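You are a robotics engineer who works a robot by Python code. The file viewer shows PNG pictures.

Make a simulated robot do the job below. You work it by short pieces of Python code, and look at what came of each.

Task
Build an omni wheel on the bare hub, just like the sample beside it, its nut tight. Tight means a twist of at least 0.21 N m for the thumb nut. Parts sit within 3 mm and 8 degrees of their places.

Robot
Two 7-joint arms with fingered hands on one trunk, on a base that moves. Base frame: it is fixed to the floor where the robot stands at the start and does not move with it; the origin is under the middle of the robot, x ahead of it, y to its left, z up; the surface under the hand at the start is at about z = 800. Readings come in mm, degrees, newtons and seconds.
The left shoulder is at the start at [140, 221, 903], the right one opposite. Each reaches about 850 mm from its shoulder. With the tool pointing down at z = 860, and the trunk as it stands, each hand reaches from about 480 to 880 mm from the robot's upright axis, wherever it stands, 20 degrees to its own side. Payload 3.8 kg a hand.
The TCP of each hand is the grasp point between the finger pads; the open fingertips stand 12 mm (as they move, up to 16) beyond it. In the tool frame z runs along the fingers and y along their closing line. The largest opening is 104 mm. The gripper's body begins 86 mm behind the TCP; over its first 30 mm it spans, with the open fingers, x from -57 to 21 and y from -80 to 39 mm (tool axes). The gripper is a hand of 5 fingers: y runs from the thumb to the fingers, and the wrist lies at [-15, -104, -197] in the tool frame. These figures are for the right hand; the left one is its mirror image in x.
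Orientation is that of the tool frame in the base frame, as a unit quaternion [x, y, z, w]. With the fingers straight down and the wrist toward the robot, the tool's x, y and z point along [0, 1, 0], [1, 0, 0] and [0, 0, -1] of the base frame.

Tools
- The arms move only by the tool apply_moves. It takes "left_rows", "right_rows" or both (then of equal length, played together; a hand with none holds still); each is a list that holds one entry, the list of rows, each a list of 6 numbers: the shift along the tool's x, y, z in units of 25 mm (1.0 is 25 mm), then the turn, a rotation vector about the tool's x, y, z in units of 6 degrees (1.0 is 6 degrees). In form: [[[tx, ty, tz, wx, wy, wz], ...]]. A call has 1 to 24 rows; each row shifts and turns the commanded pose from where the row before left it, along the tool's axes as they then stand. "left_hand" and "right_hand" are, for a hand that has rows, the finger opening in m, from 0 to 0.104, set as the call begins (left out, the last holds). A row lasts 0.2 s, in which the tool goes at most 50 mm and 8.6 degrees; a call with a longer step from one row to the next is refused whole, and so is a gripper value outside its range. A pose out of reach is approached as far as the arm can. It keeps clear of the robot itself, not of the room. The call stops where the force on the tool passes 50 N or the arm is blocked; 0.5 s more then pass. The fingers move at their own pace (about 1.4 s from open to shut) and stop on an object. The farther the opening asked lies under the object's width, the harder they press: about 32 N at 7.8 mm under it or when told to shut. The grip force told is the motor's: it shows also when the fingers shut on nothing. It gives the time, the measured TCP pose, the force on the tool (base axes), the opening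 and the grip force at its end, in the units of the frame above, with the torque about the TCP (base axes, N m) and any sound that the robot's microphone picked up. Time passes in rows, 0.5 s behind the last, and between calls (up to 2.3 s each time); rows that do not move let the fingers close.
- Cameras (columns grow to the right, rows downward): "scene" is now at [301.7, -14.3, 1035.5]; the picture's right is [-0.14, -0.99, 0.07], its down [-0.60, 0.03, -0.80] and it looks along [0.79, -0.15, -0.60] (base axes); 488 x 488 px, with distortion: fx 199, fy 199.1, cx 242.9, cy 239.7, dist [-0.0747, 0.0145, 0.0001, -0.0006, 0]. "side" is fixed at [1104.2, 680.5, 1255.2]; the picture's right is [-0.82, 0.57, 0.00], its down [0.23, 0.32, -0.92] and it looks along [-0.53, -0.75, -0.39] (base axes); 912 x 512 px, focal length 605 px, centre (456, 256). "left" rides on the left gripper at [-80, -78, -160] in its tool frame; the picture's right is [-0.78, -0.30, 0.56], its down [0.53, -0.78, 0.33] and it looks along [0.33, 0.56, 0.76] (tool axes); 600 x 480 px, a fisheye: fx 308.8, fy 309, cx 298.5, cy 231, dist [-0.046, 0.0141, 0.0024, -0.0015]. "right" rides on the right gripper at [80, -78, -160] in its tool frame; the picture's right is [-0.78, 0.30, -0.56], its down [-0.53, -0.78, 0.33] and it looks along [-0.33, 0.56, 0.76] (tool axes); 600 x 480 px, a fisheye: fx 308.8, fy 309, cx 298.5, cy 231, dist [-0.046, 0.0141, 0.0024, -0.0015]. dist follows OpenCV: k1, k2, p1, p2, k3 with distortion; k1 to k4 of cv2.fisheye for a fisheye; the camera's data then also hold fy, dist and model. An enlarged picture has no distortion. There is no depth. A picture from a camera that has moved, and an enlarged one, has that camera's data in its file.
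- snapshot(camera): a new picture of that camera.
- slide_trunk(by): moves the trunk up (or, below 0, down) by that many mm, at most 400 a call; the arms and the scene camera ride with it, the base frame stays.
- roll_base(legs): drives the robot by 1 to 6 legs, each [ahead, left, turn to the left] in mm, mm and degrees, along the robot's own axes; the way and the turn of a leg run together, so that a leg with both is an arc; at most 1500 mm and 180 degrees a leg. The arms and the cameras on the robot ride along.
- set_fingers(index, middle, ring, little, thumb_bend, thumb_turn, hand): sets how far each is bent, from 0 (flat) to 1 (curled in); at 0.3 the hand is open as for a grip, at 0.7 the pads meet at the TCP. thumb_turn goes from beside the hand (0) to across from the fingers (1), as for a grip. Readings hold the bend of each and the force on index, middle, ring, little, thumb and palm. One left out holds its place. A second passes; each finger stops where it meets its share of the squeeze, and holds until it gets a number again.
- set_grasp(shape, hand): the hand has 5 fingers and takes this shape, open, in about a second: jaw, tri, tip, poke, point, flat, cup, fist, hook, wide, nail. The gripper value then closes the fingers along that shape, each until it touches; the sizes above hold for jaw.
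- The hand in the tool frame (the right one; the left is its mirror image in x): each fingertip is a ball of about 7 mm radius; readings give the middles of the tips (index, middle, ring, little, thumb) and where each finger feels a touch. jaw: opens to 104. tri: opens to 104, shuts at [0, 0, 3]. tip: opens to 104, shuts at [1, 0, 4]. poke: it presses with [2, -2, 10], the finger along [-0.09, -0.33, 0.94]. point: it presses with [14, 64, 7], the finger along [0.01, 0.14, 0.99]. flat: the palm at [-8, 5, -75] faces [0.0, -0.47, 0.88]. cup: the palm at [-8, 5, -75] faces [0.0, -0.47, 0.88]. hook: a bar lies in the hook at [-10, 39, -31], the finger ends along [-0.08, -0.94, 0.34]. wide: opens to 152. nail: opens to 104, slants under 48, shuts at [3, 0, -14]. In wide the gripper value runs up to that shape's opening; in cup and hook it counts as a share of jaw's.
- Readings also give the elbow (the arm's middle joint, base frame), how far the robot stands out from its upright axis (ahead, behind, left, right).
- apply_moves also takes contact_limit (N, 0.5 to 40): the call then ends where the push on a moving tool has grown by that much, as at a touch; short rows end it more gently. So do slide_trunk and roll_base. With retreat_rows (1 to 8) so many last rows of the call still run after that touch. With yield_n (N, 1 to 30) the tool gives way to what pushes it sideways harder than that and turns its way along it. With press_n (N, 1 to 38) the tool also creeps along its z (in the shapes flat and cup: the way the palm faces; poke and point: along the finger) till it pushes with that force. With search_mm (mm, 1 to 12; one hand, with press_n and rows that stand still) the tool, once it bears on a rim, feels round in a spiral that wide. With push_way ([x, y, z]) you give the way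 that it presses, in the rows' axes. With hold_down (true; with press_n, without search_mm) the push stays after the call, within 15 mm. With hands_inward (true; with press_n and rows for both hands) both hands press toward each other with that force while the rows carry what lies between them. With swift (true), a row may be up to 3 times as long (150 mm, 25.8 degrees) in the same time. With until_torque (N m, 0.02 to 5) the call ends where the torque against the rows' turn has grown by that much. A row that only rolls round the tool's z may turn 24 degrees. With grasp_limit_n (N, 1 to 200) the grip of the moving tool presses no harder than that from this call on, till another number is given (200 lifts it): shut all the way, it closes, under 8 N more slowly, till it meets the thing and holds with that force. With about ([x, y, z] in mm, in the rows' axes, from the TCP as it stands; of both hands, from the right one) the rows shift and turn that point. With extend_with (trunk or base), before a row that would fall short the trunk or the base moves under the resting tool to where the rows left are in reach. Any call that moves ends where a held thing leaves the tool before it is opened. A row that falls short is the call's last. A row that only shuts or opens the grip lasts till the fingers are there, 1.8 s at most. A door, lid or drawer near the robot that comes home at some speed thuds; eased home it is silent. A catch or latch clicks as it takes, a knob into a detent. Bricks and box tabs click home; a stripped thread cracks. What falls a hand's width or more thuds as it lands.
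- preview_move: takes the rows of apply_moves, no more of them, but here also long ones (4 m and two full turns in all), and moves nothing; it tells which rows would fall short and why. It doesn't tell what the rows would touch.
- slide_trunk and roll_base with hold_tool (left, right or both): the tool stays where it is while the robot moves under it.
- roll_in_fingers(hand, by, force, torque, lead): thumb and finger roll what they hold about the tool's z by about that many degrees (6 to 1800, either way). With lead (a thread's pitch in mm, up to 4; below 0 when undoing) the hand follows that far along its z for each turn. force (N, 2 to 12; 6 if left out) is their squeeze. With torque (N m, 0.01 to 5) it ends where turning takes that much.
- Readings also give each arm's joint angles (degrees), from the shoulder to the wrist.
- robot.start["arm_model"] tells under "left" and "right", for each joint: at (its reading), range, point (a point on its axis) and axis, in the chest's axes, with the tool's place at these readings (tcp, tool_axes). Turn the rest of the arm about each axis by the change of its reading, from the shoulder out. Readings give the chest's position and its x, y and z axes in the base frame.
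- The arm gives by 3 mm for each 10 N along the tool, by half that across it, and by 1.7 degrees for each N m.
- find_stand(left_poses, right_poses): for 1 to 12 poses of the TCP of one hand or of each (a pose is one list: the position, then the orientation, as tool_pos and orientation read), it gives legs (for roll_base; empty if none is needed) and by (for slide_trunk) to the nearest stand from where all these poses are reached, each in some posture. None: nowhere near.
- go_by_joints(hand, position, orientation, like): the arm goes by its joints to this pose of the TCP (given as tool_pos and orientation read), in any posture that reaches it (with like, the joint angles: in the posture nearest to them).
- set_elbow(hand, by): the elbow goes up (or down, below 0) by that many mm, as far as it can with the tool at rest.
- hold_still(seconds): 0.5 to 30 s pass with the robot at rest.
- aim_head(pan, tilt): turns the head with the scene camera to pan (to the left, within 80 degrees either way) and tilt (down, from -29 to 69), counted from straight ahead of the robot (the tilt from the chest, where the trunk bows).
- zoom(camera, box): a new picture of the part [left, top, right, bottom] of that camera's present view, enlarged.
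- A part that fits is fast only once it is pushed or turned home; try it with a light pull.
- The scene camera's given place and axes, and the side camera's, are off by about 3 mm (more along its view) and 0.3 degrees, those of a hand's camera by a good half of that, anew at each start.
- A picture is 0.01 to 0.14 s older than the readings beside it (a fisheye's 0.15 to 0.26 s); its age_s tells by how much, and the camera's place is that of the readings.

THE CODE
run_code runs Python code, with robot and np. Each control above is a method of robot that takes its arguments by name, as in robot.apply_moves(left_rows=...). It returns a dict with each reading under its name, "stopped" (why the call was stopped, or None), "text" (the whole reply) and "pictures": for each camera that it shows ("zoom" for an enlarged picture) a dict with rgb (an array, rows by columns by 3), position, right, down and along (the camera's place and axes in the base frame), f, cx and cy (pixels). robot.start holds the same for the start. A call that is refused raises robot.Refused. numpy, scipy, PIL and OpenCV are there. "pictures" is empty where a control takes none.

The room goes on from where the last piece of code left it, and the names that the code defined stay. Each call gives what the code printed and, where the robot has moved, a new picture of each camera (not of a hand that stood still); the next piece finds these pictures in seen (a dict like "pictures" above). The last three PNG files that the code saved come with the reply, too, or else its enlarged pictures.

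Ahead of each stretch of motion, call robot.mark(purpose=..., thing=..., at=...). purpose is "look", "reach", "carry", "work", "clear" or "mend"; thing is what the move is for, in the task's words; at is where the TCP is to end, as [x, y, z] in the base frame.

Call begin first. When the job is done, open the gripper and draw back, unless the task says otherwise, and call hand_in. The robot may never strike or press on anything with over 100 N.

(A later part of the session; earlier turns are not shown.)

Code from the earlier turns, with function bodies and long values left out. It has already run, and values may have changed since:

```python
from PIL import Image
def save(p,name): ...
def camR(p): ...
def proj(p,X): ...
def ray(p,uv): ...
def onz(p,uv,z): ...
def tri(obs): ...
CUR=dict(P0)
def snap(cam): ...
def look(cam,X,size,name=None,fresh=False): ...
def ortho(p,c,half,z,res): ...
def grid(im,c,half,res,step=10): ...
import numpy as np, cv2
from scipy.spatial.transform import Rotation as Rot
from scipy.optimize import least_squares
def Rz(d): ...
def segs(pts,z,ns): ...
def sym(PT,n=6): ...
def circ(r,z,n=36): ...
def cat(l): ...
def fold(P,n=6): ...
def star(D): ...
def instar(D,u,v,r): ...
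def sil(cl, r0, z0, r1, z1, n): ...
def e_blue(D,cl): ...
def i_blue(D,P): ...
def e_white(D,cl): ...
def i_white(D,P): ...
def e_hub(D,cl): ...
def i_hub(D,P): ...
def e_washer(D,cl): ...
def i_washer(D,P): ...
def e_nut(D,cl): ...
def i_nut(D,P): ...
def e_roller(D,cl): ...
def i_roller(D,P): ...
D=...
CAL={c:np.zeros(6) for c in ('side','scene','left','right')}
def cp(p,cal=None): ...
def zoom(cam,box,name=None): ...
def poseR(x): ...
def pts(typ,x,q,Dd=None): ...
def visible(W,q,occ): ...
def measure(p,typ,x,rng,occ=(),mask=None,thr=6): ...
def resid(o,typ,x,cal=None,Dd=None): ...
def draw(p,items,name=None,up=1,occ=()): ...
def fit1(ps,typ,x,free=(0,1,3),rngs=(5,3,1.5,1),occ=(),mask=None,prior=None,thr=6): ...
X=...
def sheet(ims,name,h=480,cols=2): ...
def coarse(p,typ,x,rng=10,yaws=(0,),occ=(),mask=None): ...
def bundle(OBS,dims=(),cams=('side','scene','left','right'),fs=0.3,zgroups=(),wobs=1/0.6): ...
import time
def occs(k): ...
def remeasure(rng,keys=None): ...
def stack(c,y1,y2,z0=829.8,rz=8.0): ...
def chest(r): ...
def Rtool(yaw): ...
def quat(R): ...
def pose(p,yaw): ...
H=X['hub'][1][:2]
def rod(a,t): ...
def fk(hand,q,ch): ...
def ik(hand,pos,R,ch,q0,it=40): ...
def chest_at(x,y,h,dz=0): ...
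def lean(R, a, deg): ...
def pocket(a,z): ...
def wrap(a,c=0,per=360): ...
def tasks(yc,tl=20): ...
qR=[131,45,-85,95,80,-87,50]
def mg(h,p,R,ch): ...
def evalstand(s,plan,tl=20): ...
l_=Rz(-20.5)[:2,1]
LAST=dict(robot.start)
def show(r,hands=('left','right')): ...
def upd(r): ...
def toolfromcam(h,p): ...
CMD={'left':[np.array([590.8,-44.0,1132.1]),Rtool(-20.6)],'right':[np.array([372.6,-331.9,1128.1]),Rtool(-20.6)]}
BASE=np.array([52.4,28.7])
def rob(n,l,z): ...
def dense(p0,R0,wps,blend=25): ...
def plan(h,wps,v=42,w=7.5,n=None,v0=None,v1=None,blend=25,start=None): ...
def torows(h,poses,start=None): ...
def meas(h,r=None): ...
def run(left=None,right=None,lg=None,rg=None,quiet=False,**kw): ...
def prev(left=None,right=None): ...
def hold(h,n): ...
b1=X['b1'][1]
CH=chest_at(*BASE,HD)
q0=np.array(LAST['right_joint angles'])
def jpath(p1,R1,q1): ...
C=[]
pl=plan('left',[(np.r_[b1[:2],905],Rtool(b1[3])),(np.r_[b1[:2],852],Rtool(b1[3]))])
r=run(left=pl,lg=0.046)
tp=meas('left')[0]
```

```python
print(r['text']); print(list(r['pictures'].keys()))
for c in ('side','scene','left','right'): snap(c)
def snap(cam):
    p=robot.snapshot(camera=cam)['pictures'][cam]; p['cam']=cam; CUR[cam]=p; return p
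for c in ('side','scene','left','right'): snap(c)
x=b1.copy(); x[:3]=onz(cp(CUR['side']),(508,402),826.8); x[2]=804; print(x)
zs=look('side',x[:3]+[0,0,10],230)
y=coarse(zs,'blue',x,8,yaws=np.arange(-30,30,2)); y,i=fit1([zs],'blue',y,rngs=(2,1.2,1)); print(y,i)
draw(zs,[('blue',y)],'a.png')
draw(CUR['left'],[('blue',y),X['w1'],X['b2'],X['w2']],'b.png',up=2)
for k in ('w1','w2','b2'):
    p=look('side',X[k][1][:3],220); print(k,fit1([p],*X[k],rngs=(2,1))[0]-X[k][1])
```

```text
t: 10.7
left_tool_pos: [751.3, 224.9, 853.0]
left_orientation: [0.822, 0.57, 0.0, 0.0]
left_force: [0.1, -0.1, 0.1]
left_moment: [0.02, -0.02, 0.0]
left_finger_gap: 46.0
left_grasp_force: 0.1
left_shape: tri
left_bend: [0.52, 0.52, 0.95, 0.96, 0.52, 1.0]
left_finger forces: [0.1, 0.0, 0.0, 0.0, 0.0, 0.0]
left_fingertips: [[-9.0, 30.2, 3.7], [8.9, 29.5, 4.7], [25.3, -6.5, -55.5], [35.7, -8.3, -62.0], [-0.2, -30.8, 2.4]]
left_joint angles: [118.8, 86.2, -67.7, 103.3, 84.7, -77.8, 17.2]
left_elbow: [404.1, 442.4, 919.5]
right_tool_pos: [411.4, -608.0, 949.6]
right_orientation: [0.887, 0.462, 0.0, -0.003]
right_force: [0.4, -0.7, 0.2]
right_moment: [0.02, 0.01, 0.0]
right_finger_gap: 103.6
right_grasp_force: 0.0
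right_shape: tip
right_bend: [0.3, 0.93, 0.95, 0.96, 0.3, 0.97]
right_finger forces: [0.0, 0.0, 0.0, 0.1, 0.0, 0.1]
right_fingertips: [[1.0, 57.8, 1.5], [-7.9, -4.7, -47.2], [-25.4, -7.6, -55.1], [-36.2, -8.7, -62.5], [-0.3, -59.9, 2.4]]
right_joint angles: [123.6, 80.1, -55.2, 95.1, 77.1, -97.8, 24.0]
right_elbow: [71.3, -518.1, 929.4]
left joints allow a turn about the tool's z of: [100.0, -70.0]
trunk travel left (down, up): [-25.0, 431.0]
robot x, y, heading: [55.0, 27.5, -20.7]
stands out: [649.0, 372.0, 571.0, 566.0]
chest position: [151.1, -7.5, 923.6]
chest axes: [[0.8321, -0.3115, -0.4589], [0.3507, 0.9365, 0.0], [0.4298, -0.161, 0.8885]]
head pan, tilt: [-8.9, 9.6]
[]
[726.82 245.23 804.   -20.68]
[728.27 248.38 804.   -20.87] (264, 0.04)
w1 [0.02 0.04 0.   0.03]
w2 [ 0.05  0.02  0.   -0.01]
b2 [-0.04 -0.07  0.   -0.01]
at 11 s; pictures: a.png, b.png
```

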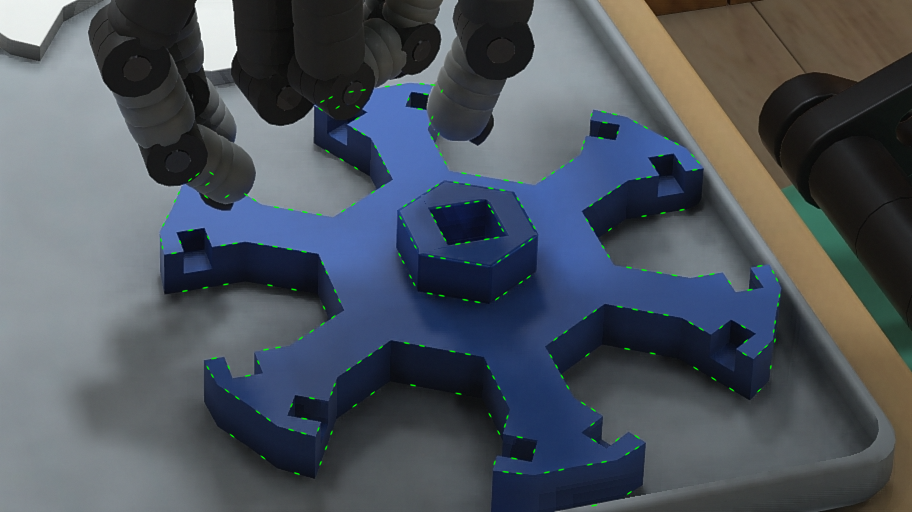

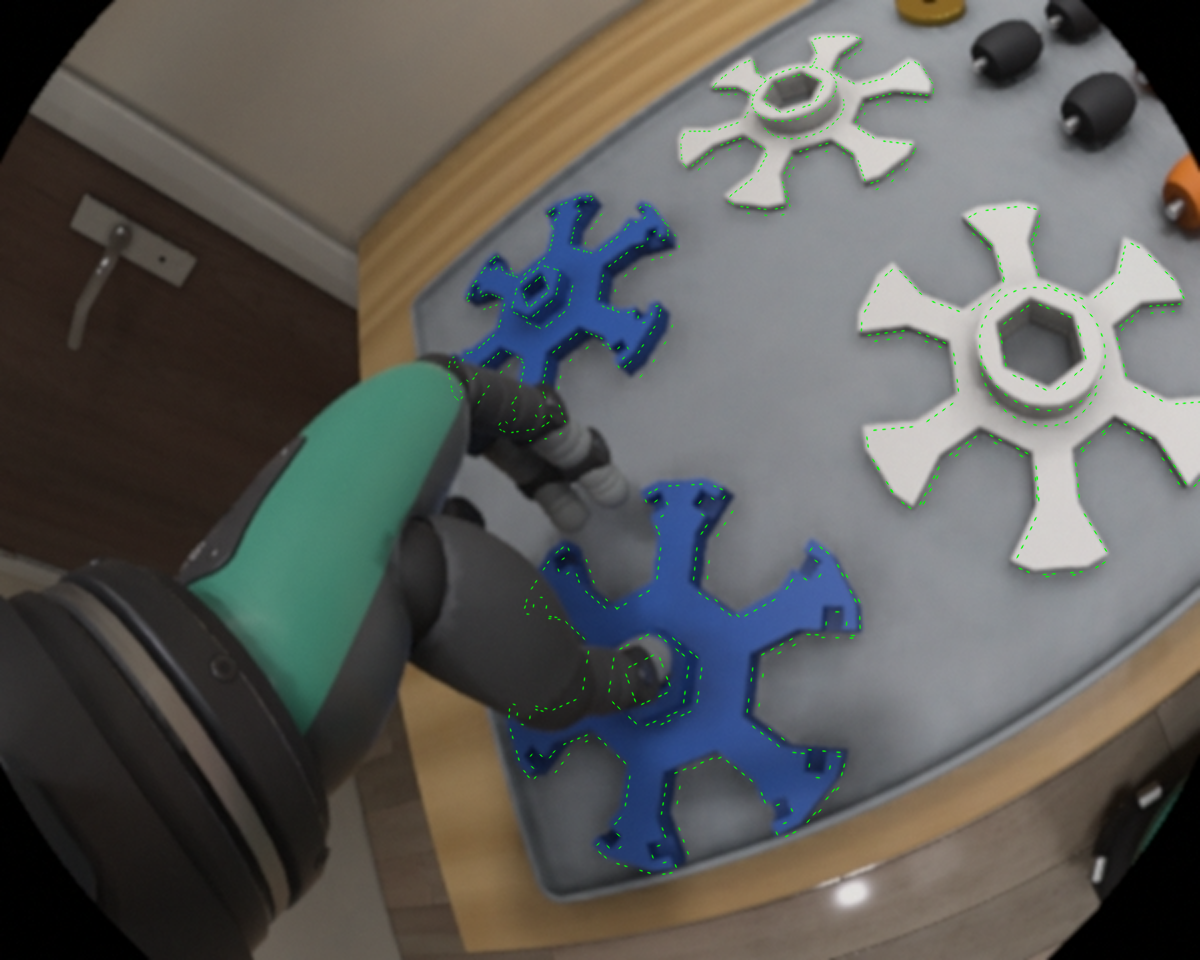

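```python
X['b1']=('blue',y); b1=y
def handmask(h):
    # points hidden by the hand in its own camera (outline in the plain picture)
    poly=np.array([(0,260),(95,270),(150,195),(215,168),(275,182),(322,240),(305,268),(270,275),(290,305),(345,310),(345,360),(270,378),(210,355),(170,480),(0,480)],np.float32)
    if h=='right': poly[:,0]=597-poly[:,0]
    p0=CUR[h]
    def m(W,uv):
        u=proj(cp(p0),W); return np.array([cv2.pointPolygonTest(poly,(float(a),float(b)),False)<0 for a,b in u])
    return m
def locate(cam,keys,ps=None,rngs=(4,2,1.2),mask=None,occ=None):
    ps=ps or [CUR[cam]]; c0_=CAL[cam].copy(); c=c0_.copy(); mask=mask or (handmask(cam) if cam in('left','right') else None)
    for r in rngs:
        CAL[cam]=c; ob=[(k,o) for k in keys for p in ps for o in [measure(p,*X[k],r,occs(k) if occ is None else occ,mask)] if o is not None]; CAL[cam]=c0_
        s=least_squares(lambda v:np.concatenate([resid(o,*X[k],v) for k,o in ob]+[(v-c0_)/np.array([2,2,2,.3,.3,.3])*0.2]),c,loss='soft_l1' if r>2 else 'cauchy',f_scale=r/5); c=s.x
    return c,(len(s.fun),round(float(np.median(abs(s.fun))),2))
zl=[look('left',X[k][1][:3]+[0,0,8],190) for k in ('b1','w1','b2','w2')]
c,i=locate('left',['b1','w1','b2','w2'],zl); print(c,CAL['left'],i)
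pt,Rt=meas('left'); print('tool from given camera',toolfromcam('left',CUR['left'])[0])
tips=np.array(LAST['left_fingertips'])[[0,1,4]]; Wt=tips@Rt.T+pt
def spheres(p,W,cal=None,r=7,up=1):
    q=cp(p,cal); im=cv2.resize(p['rgb'],None,fx=up,fy=up,interpolation=cv2.INTER_CUBIC)
    for w in W:
        d=w-q['position']; d/=np.linalg.norm(d); a=np.cross(d,[0,0,1]); a/=np.linalg.norm(a); b=np.cross(d,a); t=np.linspace(0,2*np.pi,30)
        for u in (proj(q,w+r*(np.cos(t)[:,None]*a+np.sin(t)[:,None]*b))+.5)*up-.5: cv2.circle(im,(int(u[0]*8),int(u[1]*8)),8,(0,255,0),-1,cv2.LINE_AA,3)
    return im
zs=look('side',pt+[0,0,-2],110); zt=look('left',pt+[0,0,-3],85)
Image.fromarray(spheres(zs,Wt)).save('a.png'); Image.fromarray(spheres(zt,Wt,c,up=1.5)).save('b.png')
print(Wt, zs['f']/np.linalg.norm(pt-zs['position']), zt['f']/np.linalg.norm(pt-zt['position']))
```

```text
[ 1.53  1.56 -3.9   0.1  -0.03  0.12] [ 0.12 -0.04 -3.36  0.09 -0.14  0.09] (1616, 0.15)
tool from given camera [752.62 225.03 853.58]
[[776.43 205.88 849.3 ]
 [782.05 222.89 848.3 ]
 [722.38 235.51 850.6 ]] 8.26680858288653 6.5556295618716725
at 11 s; pictures: a.png, b.png
```

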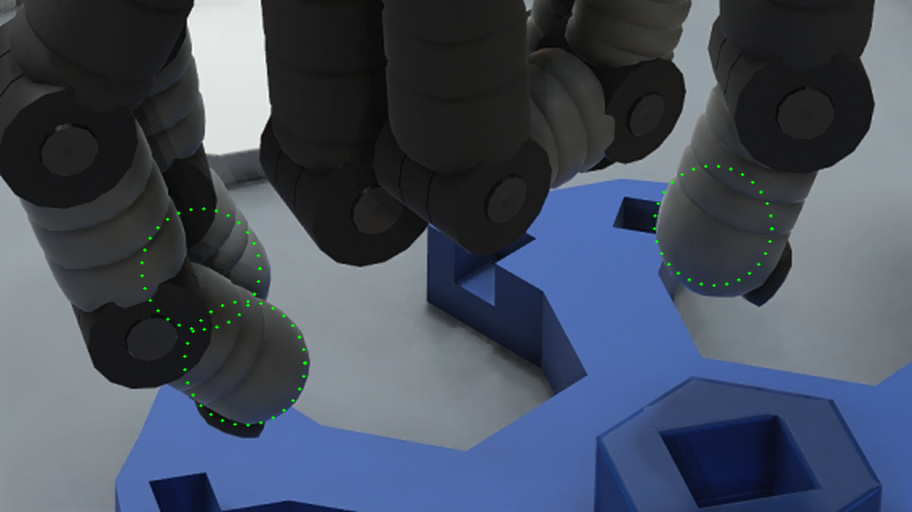

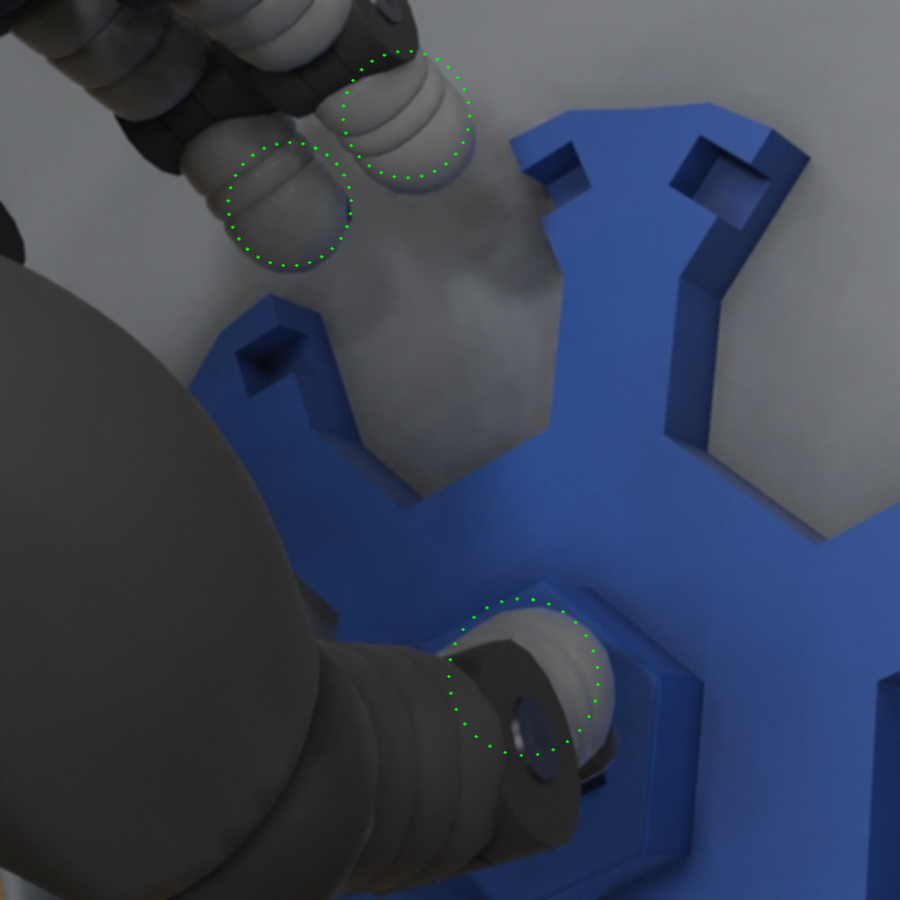

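```python
OFF={'left':np.array([0.9,-1.9,0.3]),'right':np.zeros(3)}   # true minus commanded
Rg=lean(Rtool(b1[3]),b1[3]+180,2.2)
pg=np.r_[b1[:2],815.9+8.7]-Rg@[0,-0.5,3.3]-OFF['left']
robot.mark(purpose='reach',thing='first blue plate',at=pg.round().tolist())
r=run(left=plan('left',[(pg+[0,0,16],Rg,8),(pg,Rg)],v=14,v0=8,v1=4))
for c in ('side','left'): snap(c)
zs=look('side',pg+[0,0,-8],200); y,i=fit1([zs],'blue',b1,rngs=(2,1)); print(y-b1,i)
pt,Rt=meas('left'); tips=np.array(LAST['left_fingertips'])[[0,1,4]]; Wt=tips@Rt.T+pt; print(Wt)
zs=look('side',pg+[0,0,-2],110); Image.fromarray(spheres(zs,Wt)).save('a.png')
```

```text
t 11.9 stopped=None
 left pos [726.2, 249.1, 827.6] yaw -20.9 zax [0.031, -0.017, -0.999] F [-0.5, -0.2, -0.2] M [0.0, 0.02, 0.01] gap 46.0 grip 0.0 ff [0.0, 0.0, 0.0, 0.0, 0.0, 0.1] q [116, 96, -69, 111, 87, -70, 15] {"left joints allow a turn about the tool's z of": [110.0, -80.0]} 
   left rows 4 meas-cmd [-1.52 -1.05 -0.02] [-0.2   0.26 -0.07] tips [[-9.0, 30.2, 3.7], [8.9, 29.5, 4.7], [-0.2, -30.8, 2.4]]
[0.01 0.03 0.   0.  ] (187, 0.04)
[[751.29 229.85 825.02]
 [757.06 246.8  823.9 ]
 [697.45 259.87 824.11]]
at 12 s; pictures: scene, left, side, a.png
```

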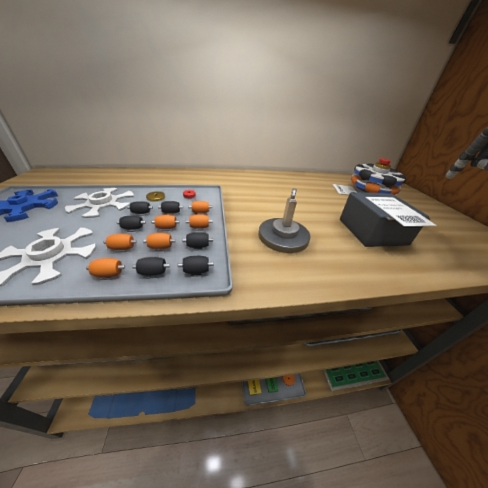

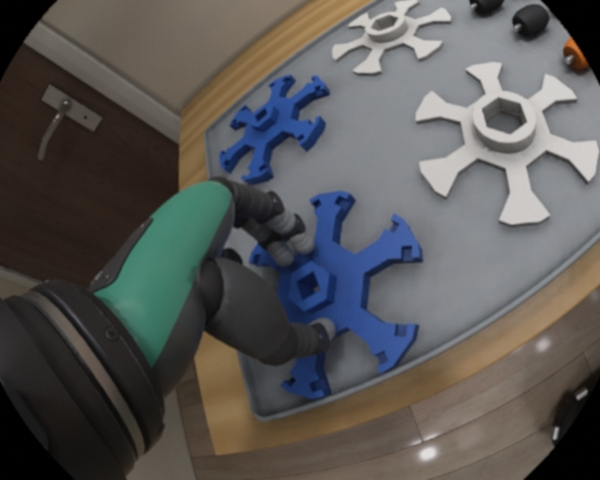

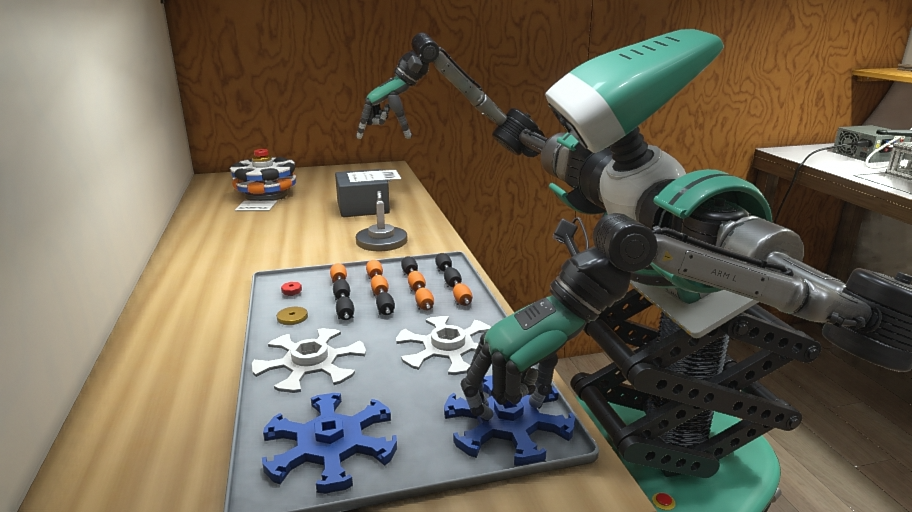

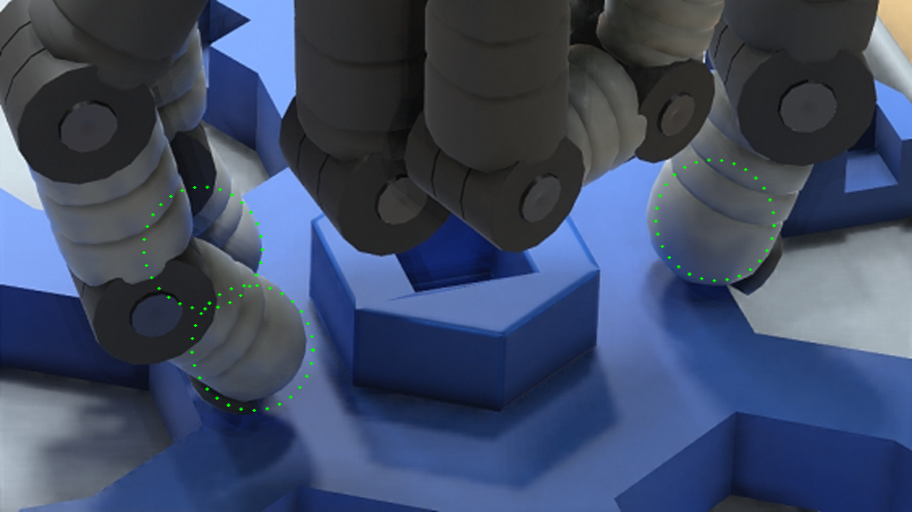

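```python
r=run(left=hold('left',1),lg=0.0,grasp_limit_n=20)
print(r['text'].split('left_joint')[0])
for c in ('side','left'): snap(c)
zs=look('side',pg+[0,0,-8],200); y,i=fit1([zs],'blue',np.r_[b1,0,0],free=range(6),rngs=(3,2,1),prior=[3,3,1,3,3,3]); print(y-np.r_[b1,0,0],i)
zs=look('side',pg+[0,0,-2],110,'a.png'); zt=look('left',pg+[0,0,-3],85,'b.png')
```

```text
t 13.0 stopped=None
 left pos [727.0, 249.3, 828.3] yaw -20.9 zax [0.031, -0.017, -0.999] F [1.9, -0.6, -0.6] M [-0.02, -0.02, 0.01] gap 31.3 grip 20.3 ff [3.6, 2.0, 0.1, 0.1, 3.4, 0.0] q [116, 96, -69, 110, 87, -70, 15] {'left_mean force': [1.1, -0.03, 0.7], 'left_touch': [[-8.1, 14.4, 4.1], [9.6, 15.5, 3.3], None, None, [-1.4, -15.2, 1.8]], 'right_mean force': [-0.02, 0.07, -0.13], "left joints allow a turn about the tool's z of": [110.0, -80.0]} 
   left rows 1 meas-cmd [-0.72 -0.85  0.68] [-0.2   0.26 -0.07] tips [[-7.6, 18.3, 4.4], [8.5, 19.3, 3.1], [-1.5, -21.0, 0.6]]
t: 13.0
left_tool_pos: [727.0, 249.3, 828.3]
left_orientation: [0.824, 0.567, 0.008, 0.016]
left_force: [1.9, -0.6, -0.6]
left_mean force: [1.1, -0.03, 0.7]
left_moment: [-0.02, -0.02, 0.01]
left_finger_gap: 31.3
left_grasp_force: 20.3
left_shape: tri
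left_bend: [0.62, 0.62, 0.96, 0.97, 0.56, 1.0]
left_finger forces: [3.6, 2.0, 0.1, 0.1, 3.4, 0.0]
left_fingertips: [[-7.6, 18.3, 4.4], [8.5, 19.3, 3.1], [25.2, -7.0, -57.6], [36.1, -7.4, -62.2], [-1.5, -21.0, 0.6]]
left_touch: [[-8.1, 14.4, 4.1], [9.6, 15.5, 3.3], -, -, [-1.4, -15.2, 1.8]]

[-0.54  0.44  0.08  0.16  0.03 -0.01] (205, 0.04)
at 13 s; pictures: scene, left, side, a.png, b.png
```

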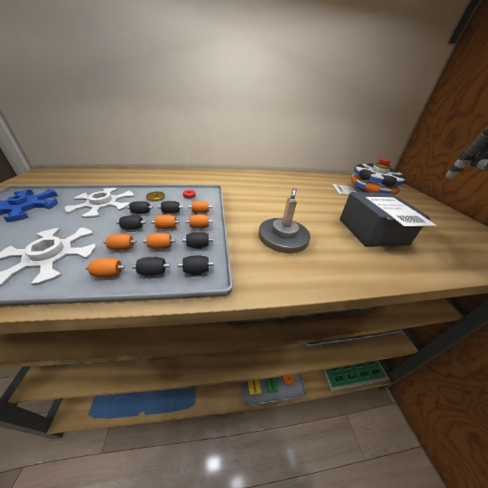

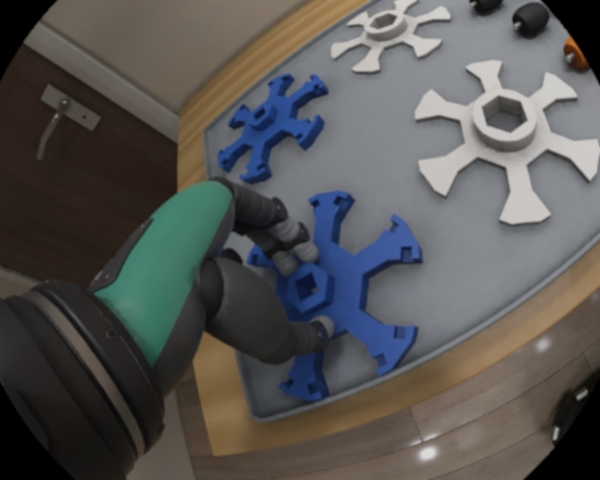

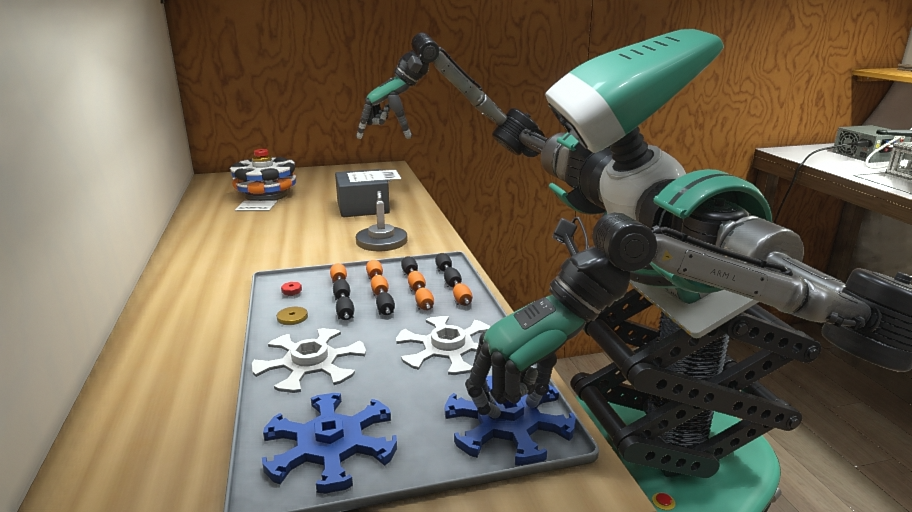

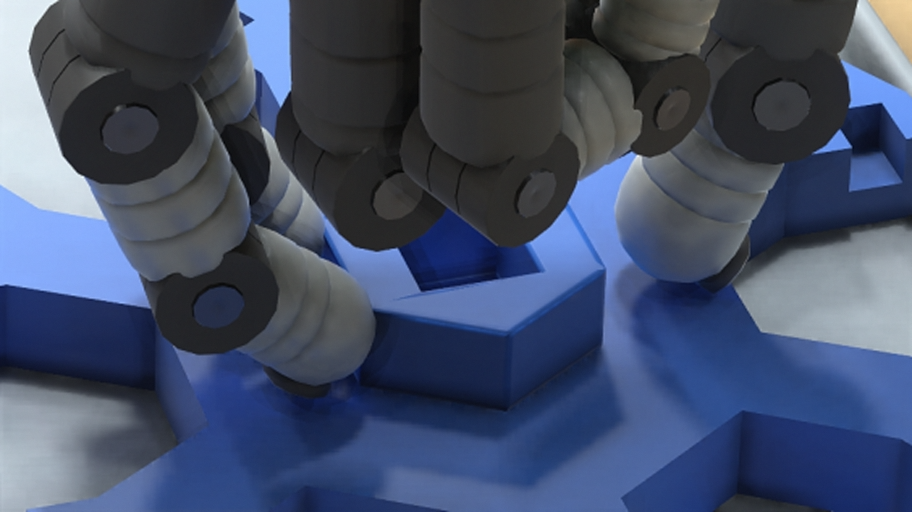

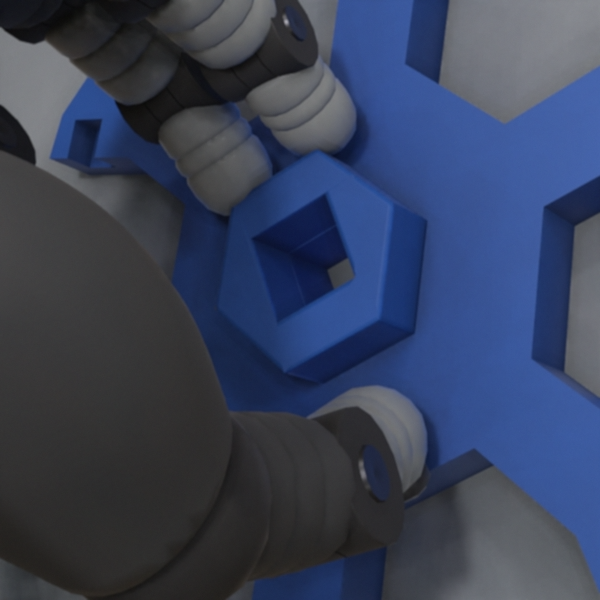

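```python
r=upd(robot.hold_still(seconds=0.5)); show(r,['left']); print(r['left_fingertips'],r['left_bend'])
for c in ('side','left'): snap(c)
zs=look('side',pg+[0,0,-8],200); y,i=fit1([zs],'blue',np.r_[b1,0,0],free=range(6),rngs=(3,2,1),prior=[3,3,1,3,3,3]); print(y-np.r_[b1,0,0],i)
zs=look('side',pg+[0,0,-2],110,'a.png'); zt=look('left',pg+[0,0,-3],85,'b.png')
```

```text
t 13.5 stopped=None
 left pos [726.6, 249.3, 828.7] yaw -20.9 zax [0.031, -0.017, -0.999] F [2.2, -1.1, 0.7] M [-0.06, 0.0, -0.02] gap 24.7 grip 19.0 ff [9.6, 7.9, 0.1, 0.0, 14.6, 0.1] q [116, 96, -69, 110, 87, -70, 15] {'left_mean force': [1.83, -1.42, 0.06], 'left_touch': [[-7.2, 15.0, 3.6], [6.9, 14.8, 2.2], None, None, [0.3, -14.8, 1.2]], 'right_mean force': [-0.01, 0.04, 0.09]} 
[[-7.6, 18.3, 4.4], [8.2, 18.0, 2.7], [24.7, -6.9, -60.9], [35.7, -7.5, -67.3], [-0.5, -20.0, 2.2]] [0.62, 0.62, 0.99, 1.0, 0.58, 1.0]
[-0.78  0.67  0.09  0.22  0.03 -0.01] (210, 0.04)
at 14 s; pictures: scene, left, side, a.png, b.png
```

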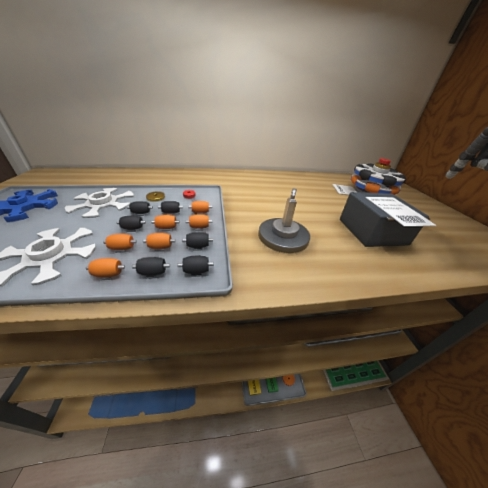

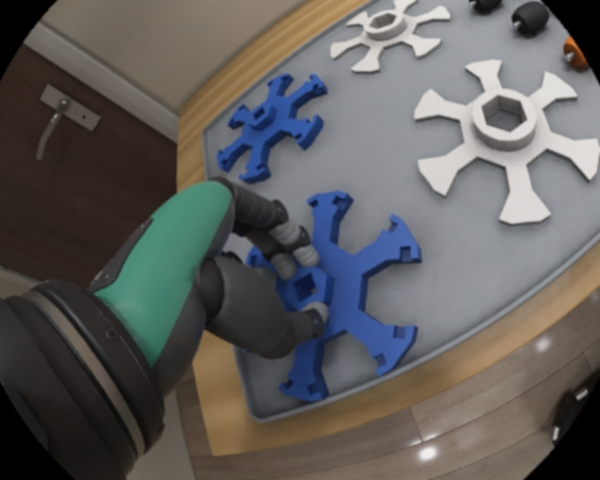

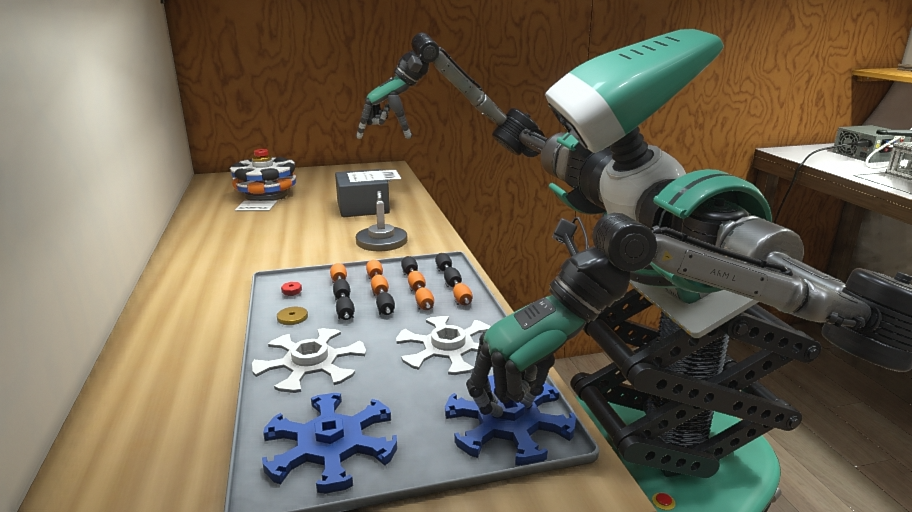

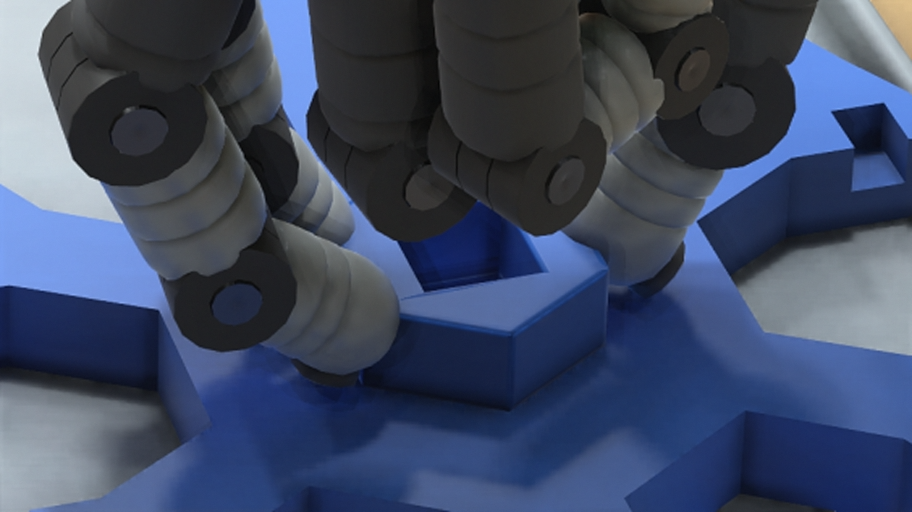

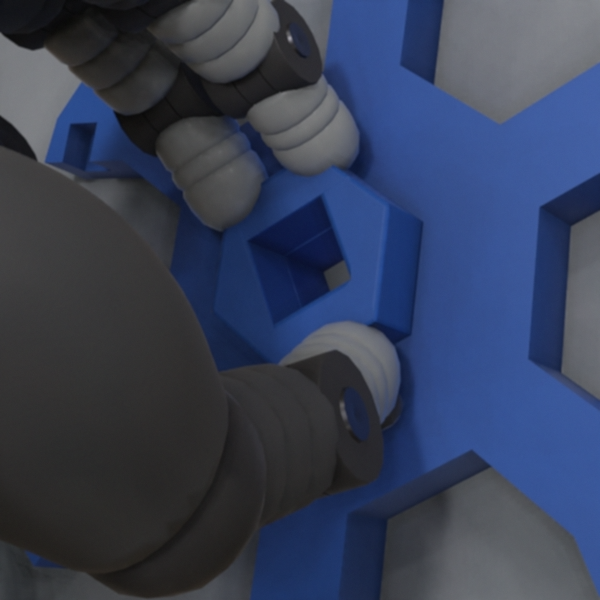

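```python
def poseT(x):
    T=np.eye(4); T[:3,:3]=poseR(x); T[:3,3]=x[:3]; return T
def Tpose(T):
    R=T[:3,:3]; z=R[:,2]; ax=np.cross([0,0,1],z); s=np.linalg.norm(ax); rv=ax/s*np.arctan2(s,z[2]) if s>1e-9 else np.zeros(3)
    Y=Rot.from_rotvec(rv).as_matrix().T@R; return np.r_[T[:3,3],np.degrees(np.arctan2(Y[1,0],Y[0,0])),np.degrees(rv[:2])]
def cmdT(h):
    T=np.eye(4); T[:3,:3]=CMD[h][1]; T[:3,3]=CMD[h][0]; return T
G=np.linalg.inv(cmdT('left'))@poseT(y)
def held(h,G): return Tpose(cmdT(h)@G)
def toolfor(x,G):
    T=poseT(np.array(x,float))@np.linalg.inv(G); return T[:3,3],T[:3,:3]
robot.mark(purpose='carry',thing='first blue plate',at=[*H.round().tolist(),854])
r=run(left=plan('left',[(CMD['left'][0]+[2,-2,28],CMD['left'][1])],v=14,v0=4,v1=8))
for c in ('side','left'): snap(c)
x=held('left',G); zs=look('side',x[:3]+[0,0,10],210); y=coarse(zs,'blue',x,4); y,i=fit1([zs],'blue',y,free=range(6),rngs=(3,2,1),prior=[3,3,3,3,3,3]); print(y,y-x,i)
draw(zs,[('blue',y)],'a.png')
```

```text
t 14.5 stopped=None
 left pos [729.1, 246.4, 856.4] yaw -20.9 zax [0.031, -0.017, -0.999] F [0.3, 0.4, -1.5] M [0.01, 0.01, -0.05] gap 23.3 grip 19.8 ff [9.1, 7.6, 0.0, 0.0, 16.6, 0.0] q [117, 93, -66, 108, 88, -75, 15] {'left_touch': [[-7.5, 14.5, 3.1], [7.9, 14.6, 2.8], None, None, [0.6, -14.9, 1.7]], "left joints allow a turn about the tool's z of": [100.0, -70.0]} 
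   left rows 3 meas-cmd [-0.62 -1.75  0.78] [-0.2   0.26 -0.07] tips [[-7.9, 17.0, 3.5], [8.2, 18.0, 2.7], [-0.3, -19.8, 1.9]]
[728.85 247.9  831.56 -21.12   0.55  -0.86] [-0.64  0.85 -0.53 -0.47  0.52 -0.85] (222, 0.04)
at 15 s; pictures: scene, left, side, a.png
```

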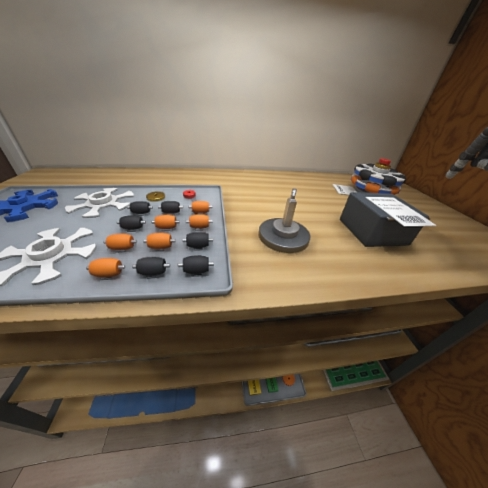

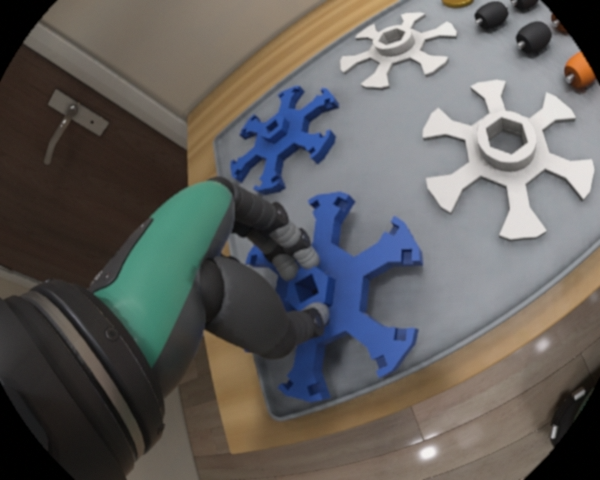

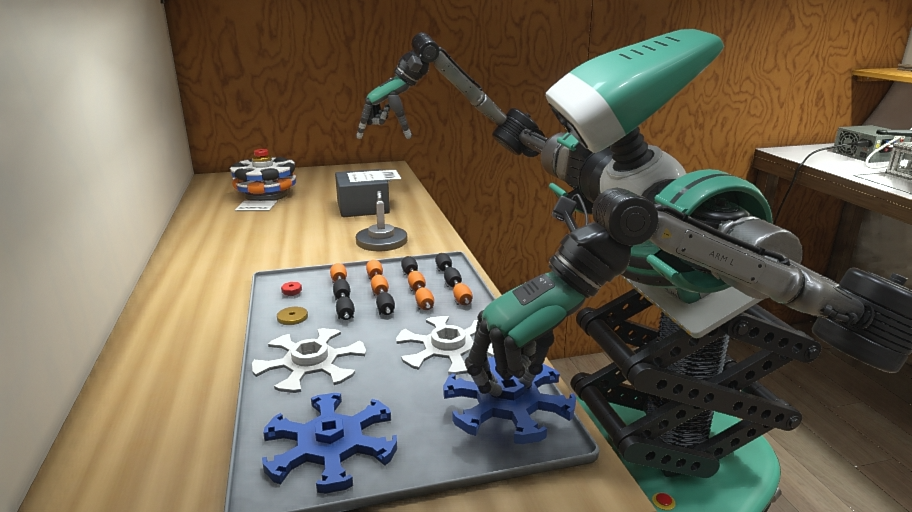

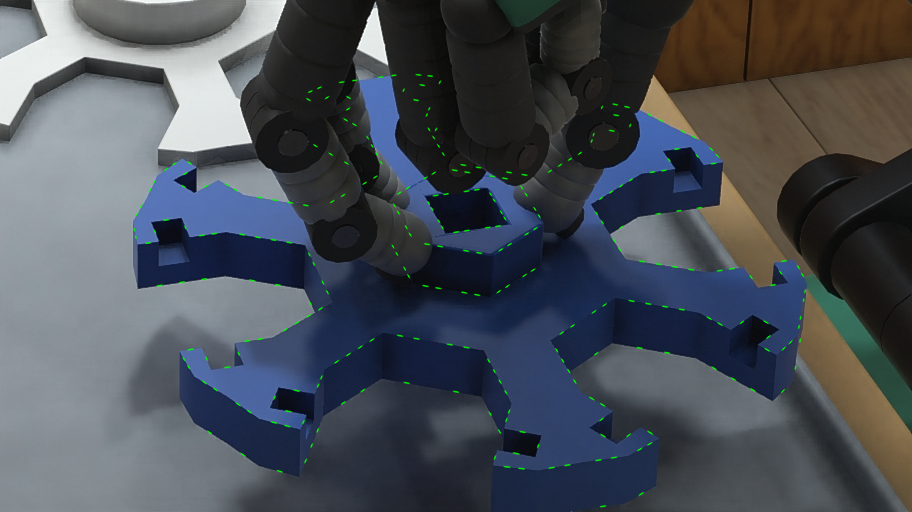

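```python
G=np.linalg.inv(cmdT('left'))@poseT(y)
hub=X['hub'][1]; TIP=hub[2]+D['hz4']; print(TIP)
pt,Rt=toolfor([*H,TIP+9,hub[3],0,0],G)
p0=CMD['left'][0]; u=(pt-p0); u[2]=0; u/=np.linalg.norm(u)
pl=plan('left',[(p0+u*60+[0,0,55],CMD['left'][1],50),(pt-u*170+[0,0,14],Rt,60),(pt-u*25+[0,0,12],Rt,15),(pt,Rt)],v=36,v0=10,v1=6)
rr=prev(pl)
if 'every row' in rr['text']:
    r=run(left=pl); print(r['chest position'],r['trunk travel left (down, up)'])
```

```text
905.6378546426497
20 every row is in reach
left fingertips at the last pose, as now bent (base frame): [[589.0, -348.0, 935.0], [596.0, -333.0, 936.0], [579.0, -308.0, 1003.0], [583.0, -296.0, 1008.0], [557.0, -327.0, 936.0]]
t 19.5 stopped=None
 left pos [574.9, -333.8, 938.1] yaw -20.4 zax [0.019, -0.024, -1.0] F [0.2, -0.1, -1.4] M [0.02, -0.04, 0.01] gap 21.9 grip 20.0 ff [7.0, 8.5, 0.1, 0.0, 15.2, 0.0] q [145, -7, -85, 62, 78, -90, 69] {'left_touch': [[-7.2, 13.4, 3.9], [8.8, 15.1, 3.5], None, None, [-1.4, -13.9, 1.7]], "left joints allow a turn about the tool's z of": [100.0, -10.0]} 
   left rows 20 meas-cmd [-2.08  0.16 -0.58] [-0.02  0.13 -0.22] tips [[-10.2, 16.0, 3.8], [8.8, 18.8, 4.3], [-1.1, -18.5, 2.0]]
[151.1, -7.6, 923.7] [-27.0, 429.0]
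at 20 s; pictures: scene, left, side
```

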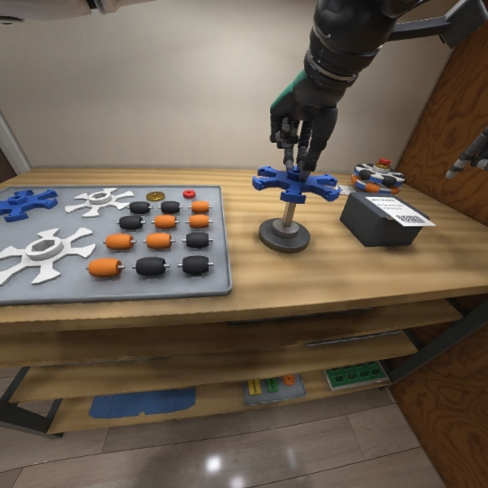

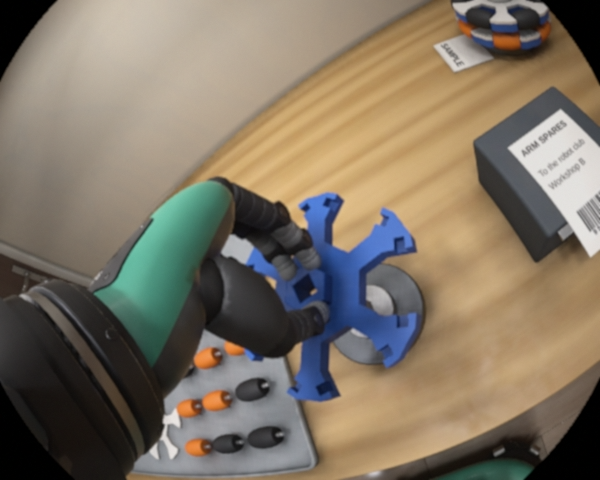

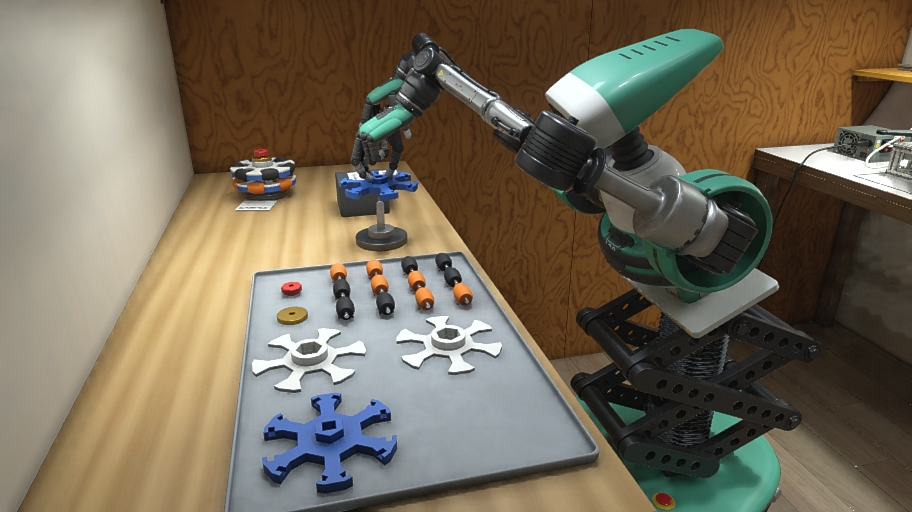

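```python
def relocate_scene(keys,occ=None):
    snap('scene'); ps={k:look('scene',X[k][1][:3]+[0,0,25 if k=='hub' else 5],{'hub':190,'w1':220,'w2':220,'b2':220}.get(k,150)) for k in keys}
    c0_=CAL['scene'].copy(); c=c0_.copy()
    for r in (2.5,1.5,1):
        CAL['scene']=c; ob=[(k,o) for k in keys for o in [measure(ps[k],*X[k],r,occs(k)+list(occ or []))] if o is not None]; CAL['scene']=c0_
        s=least_squares(lambda v:np.concatenate([resid(o,*X[k],v) for k,o in ob]+[(v-c0_)/np.array([1,1,1,.15,.15,.15])*0.2]),c,loss='soft_l1' if r>2 else 'cauchy',f_scale=r/5); c=s.x
    CAL['scene']=c; print('scene cal',c,'change',c-c0_,[(k,np.median(abs(resid(o,*X[k]))).round(2).item()) for k,o in ob])
def fitheld(typ,x,size=200,cams=('side','scene'),name='a.png',occ=(),free=range(6),crs=4,prior=(3,3,3,3,3,3),dz=10,rngs=(2.5,1.5,1),yaws=(0,),extra=()):
    ps=[]
    for c in cams: snap(c); ps.append(look(c,x[:3]+[0,0,dz],size*(1.25 if c=='scene' else 1)))
    y=np.array(x,float)
    if crs:
        ys=[coarse(p,typ,y.copy(),crs,occ=occ,yaws=yaws) for p in ps]
        if len(ps)>1: y[:3],e=tri([(cp(p),proj(cp(p),a[:3])[0]) for p,a in zip(ps,ys)]); y[3]=np.mean([a[3] for a in ys])
        else: y=ys[0]
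    y,i=fit1(ps,typ,y,free=free,rngs=rngs,occ=occ,prior=[prior[k] for k in free])
    per=[(len(o['idx']),np.median(abs(resid(o,typ,y))).round(2).item()) for o in [measure(p,typ,y,1,occ) for p in ps] if o is not None]
    if name: sheet([draw(p,[(typ,y)]+list(extra),occ=occ) for p in ps],name,h=512)
    print(typ,'at',y,'vs expected',y-x,per); return y,ps
x=held('left',G)
relocate_scene(['hub','w1','w2','r2','r11','r0'],occ=[('blue',x)])
y,ps=fitheld('blue',x,extra=[X['hub']])
print('hub check',fit1([look('side',hub[:3]+[0,0,40],200),look('scene',hub[:3]+[0,0,30],200)],'hub',hub,rngs=(1.5,1),occ=[('blue',y)])[0]-hub)
```

```text
scene cal [-1.27  1.75  5.79  0.22  0.18  0.08] change [-0.65 -0.15  0.11 -0.   -0.03 -0.03] [('hub', 0.11), ('w1', 0.07), ('w2', 0.1), ('r2', 0.21), ('r11', 0.2), ('r0', 0.25)]
blue at [ 575.4  -332.64  913.59  -19.19   -1.13    1.24] vs expected [-0.35  1.81 -1.04  1.31 -1.13  1.24] [(134, 0.27), (107, 0.23)]
hub check [-0.07  0.06  0.    0.12]
at 20 s; pictures: a.png
```

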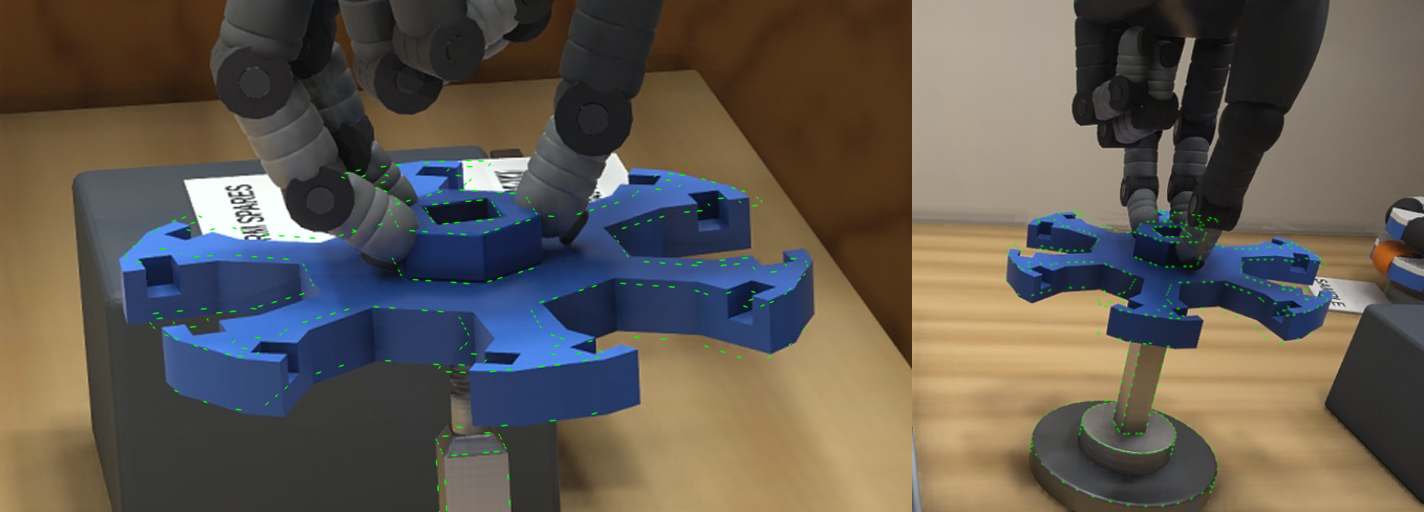

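```python
def multistart(ps,typ,x,occ=(),yaws=(-6,-3,0,3,6),tilts=((0,0),(3,0),(-3,0),(0,3),(0,-3)),mask=None):
    best=None
    for dyaw in yaws:
        for t in tilts:
            y=x+np.r_[0,0,0,dyaw,t]; y,_=fit1(ps,typ,y,free=range(6),rngs=(4,3,2,1.5,1),occ=occ,prior=[3,3,3,5,5,5],mask=mask)
            sc=sum((abs(resid(o,typ,y))<0.25).sum() for o in [measure(p,typ,y,1,occ,mask) for p in ps] if o is not None)
            if best is None or sc>best[0]: best=(sc,y)
    return best
t0=time.time(); sc,y=multistart(ps,'blue',x); print(sc,y,y-x,time.time()-t0)
snap('left'); zl=look('left',x[:3]+[0,0,10],200)
yl,i=fit1([zl],'blue',y,free=range(6),rngs=(3,2,1.5,1),mask=handmask('left'),prior=[3,3,3,5,5,5]); print(yl,i)
sheet([draw(p,[('blue',y),X['hub']]) for p in ps],'a.png',h=512); draw(zl,[('blue',yl)],'b.png',up=1.5)
```

```text
429 [ 575.47 -332.77  913.64  -13.83   -1.3     1.14] [-0.29  1.68 -1.    6.68 -1.3   1.14] 26.955137014389038
[ 574.56 -334.    912.71  -13.86   -1.41    1.41] (161, 0.08)
at 20 s; pictures: a.png, b.png
```

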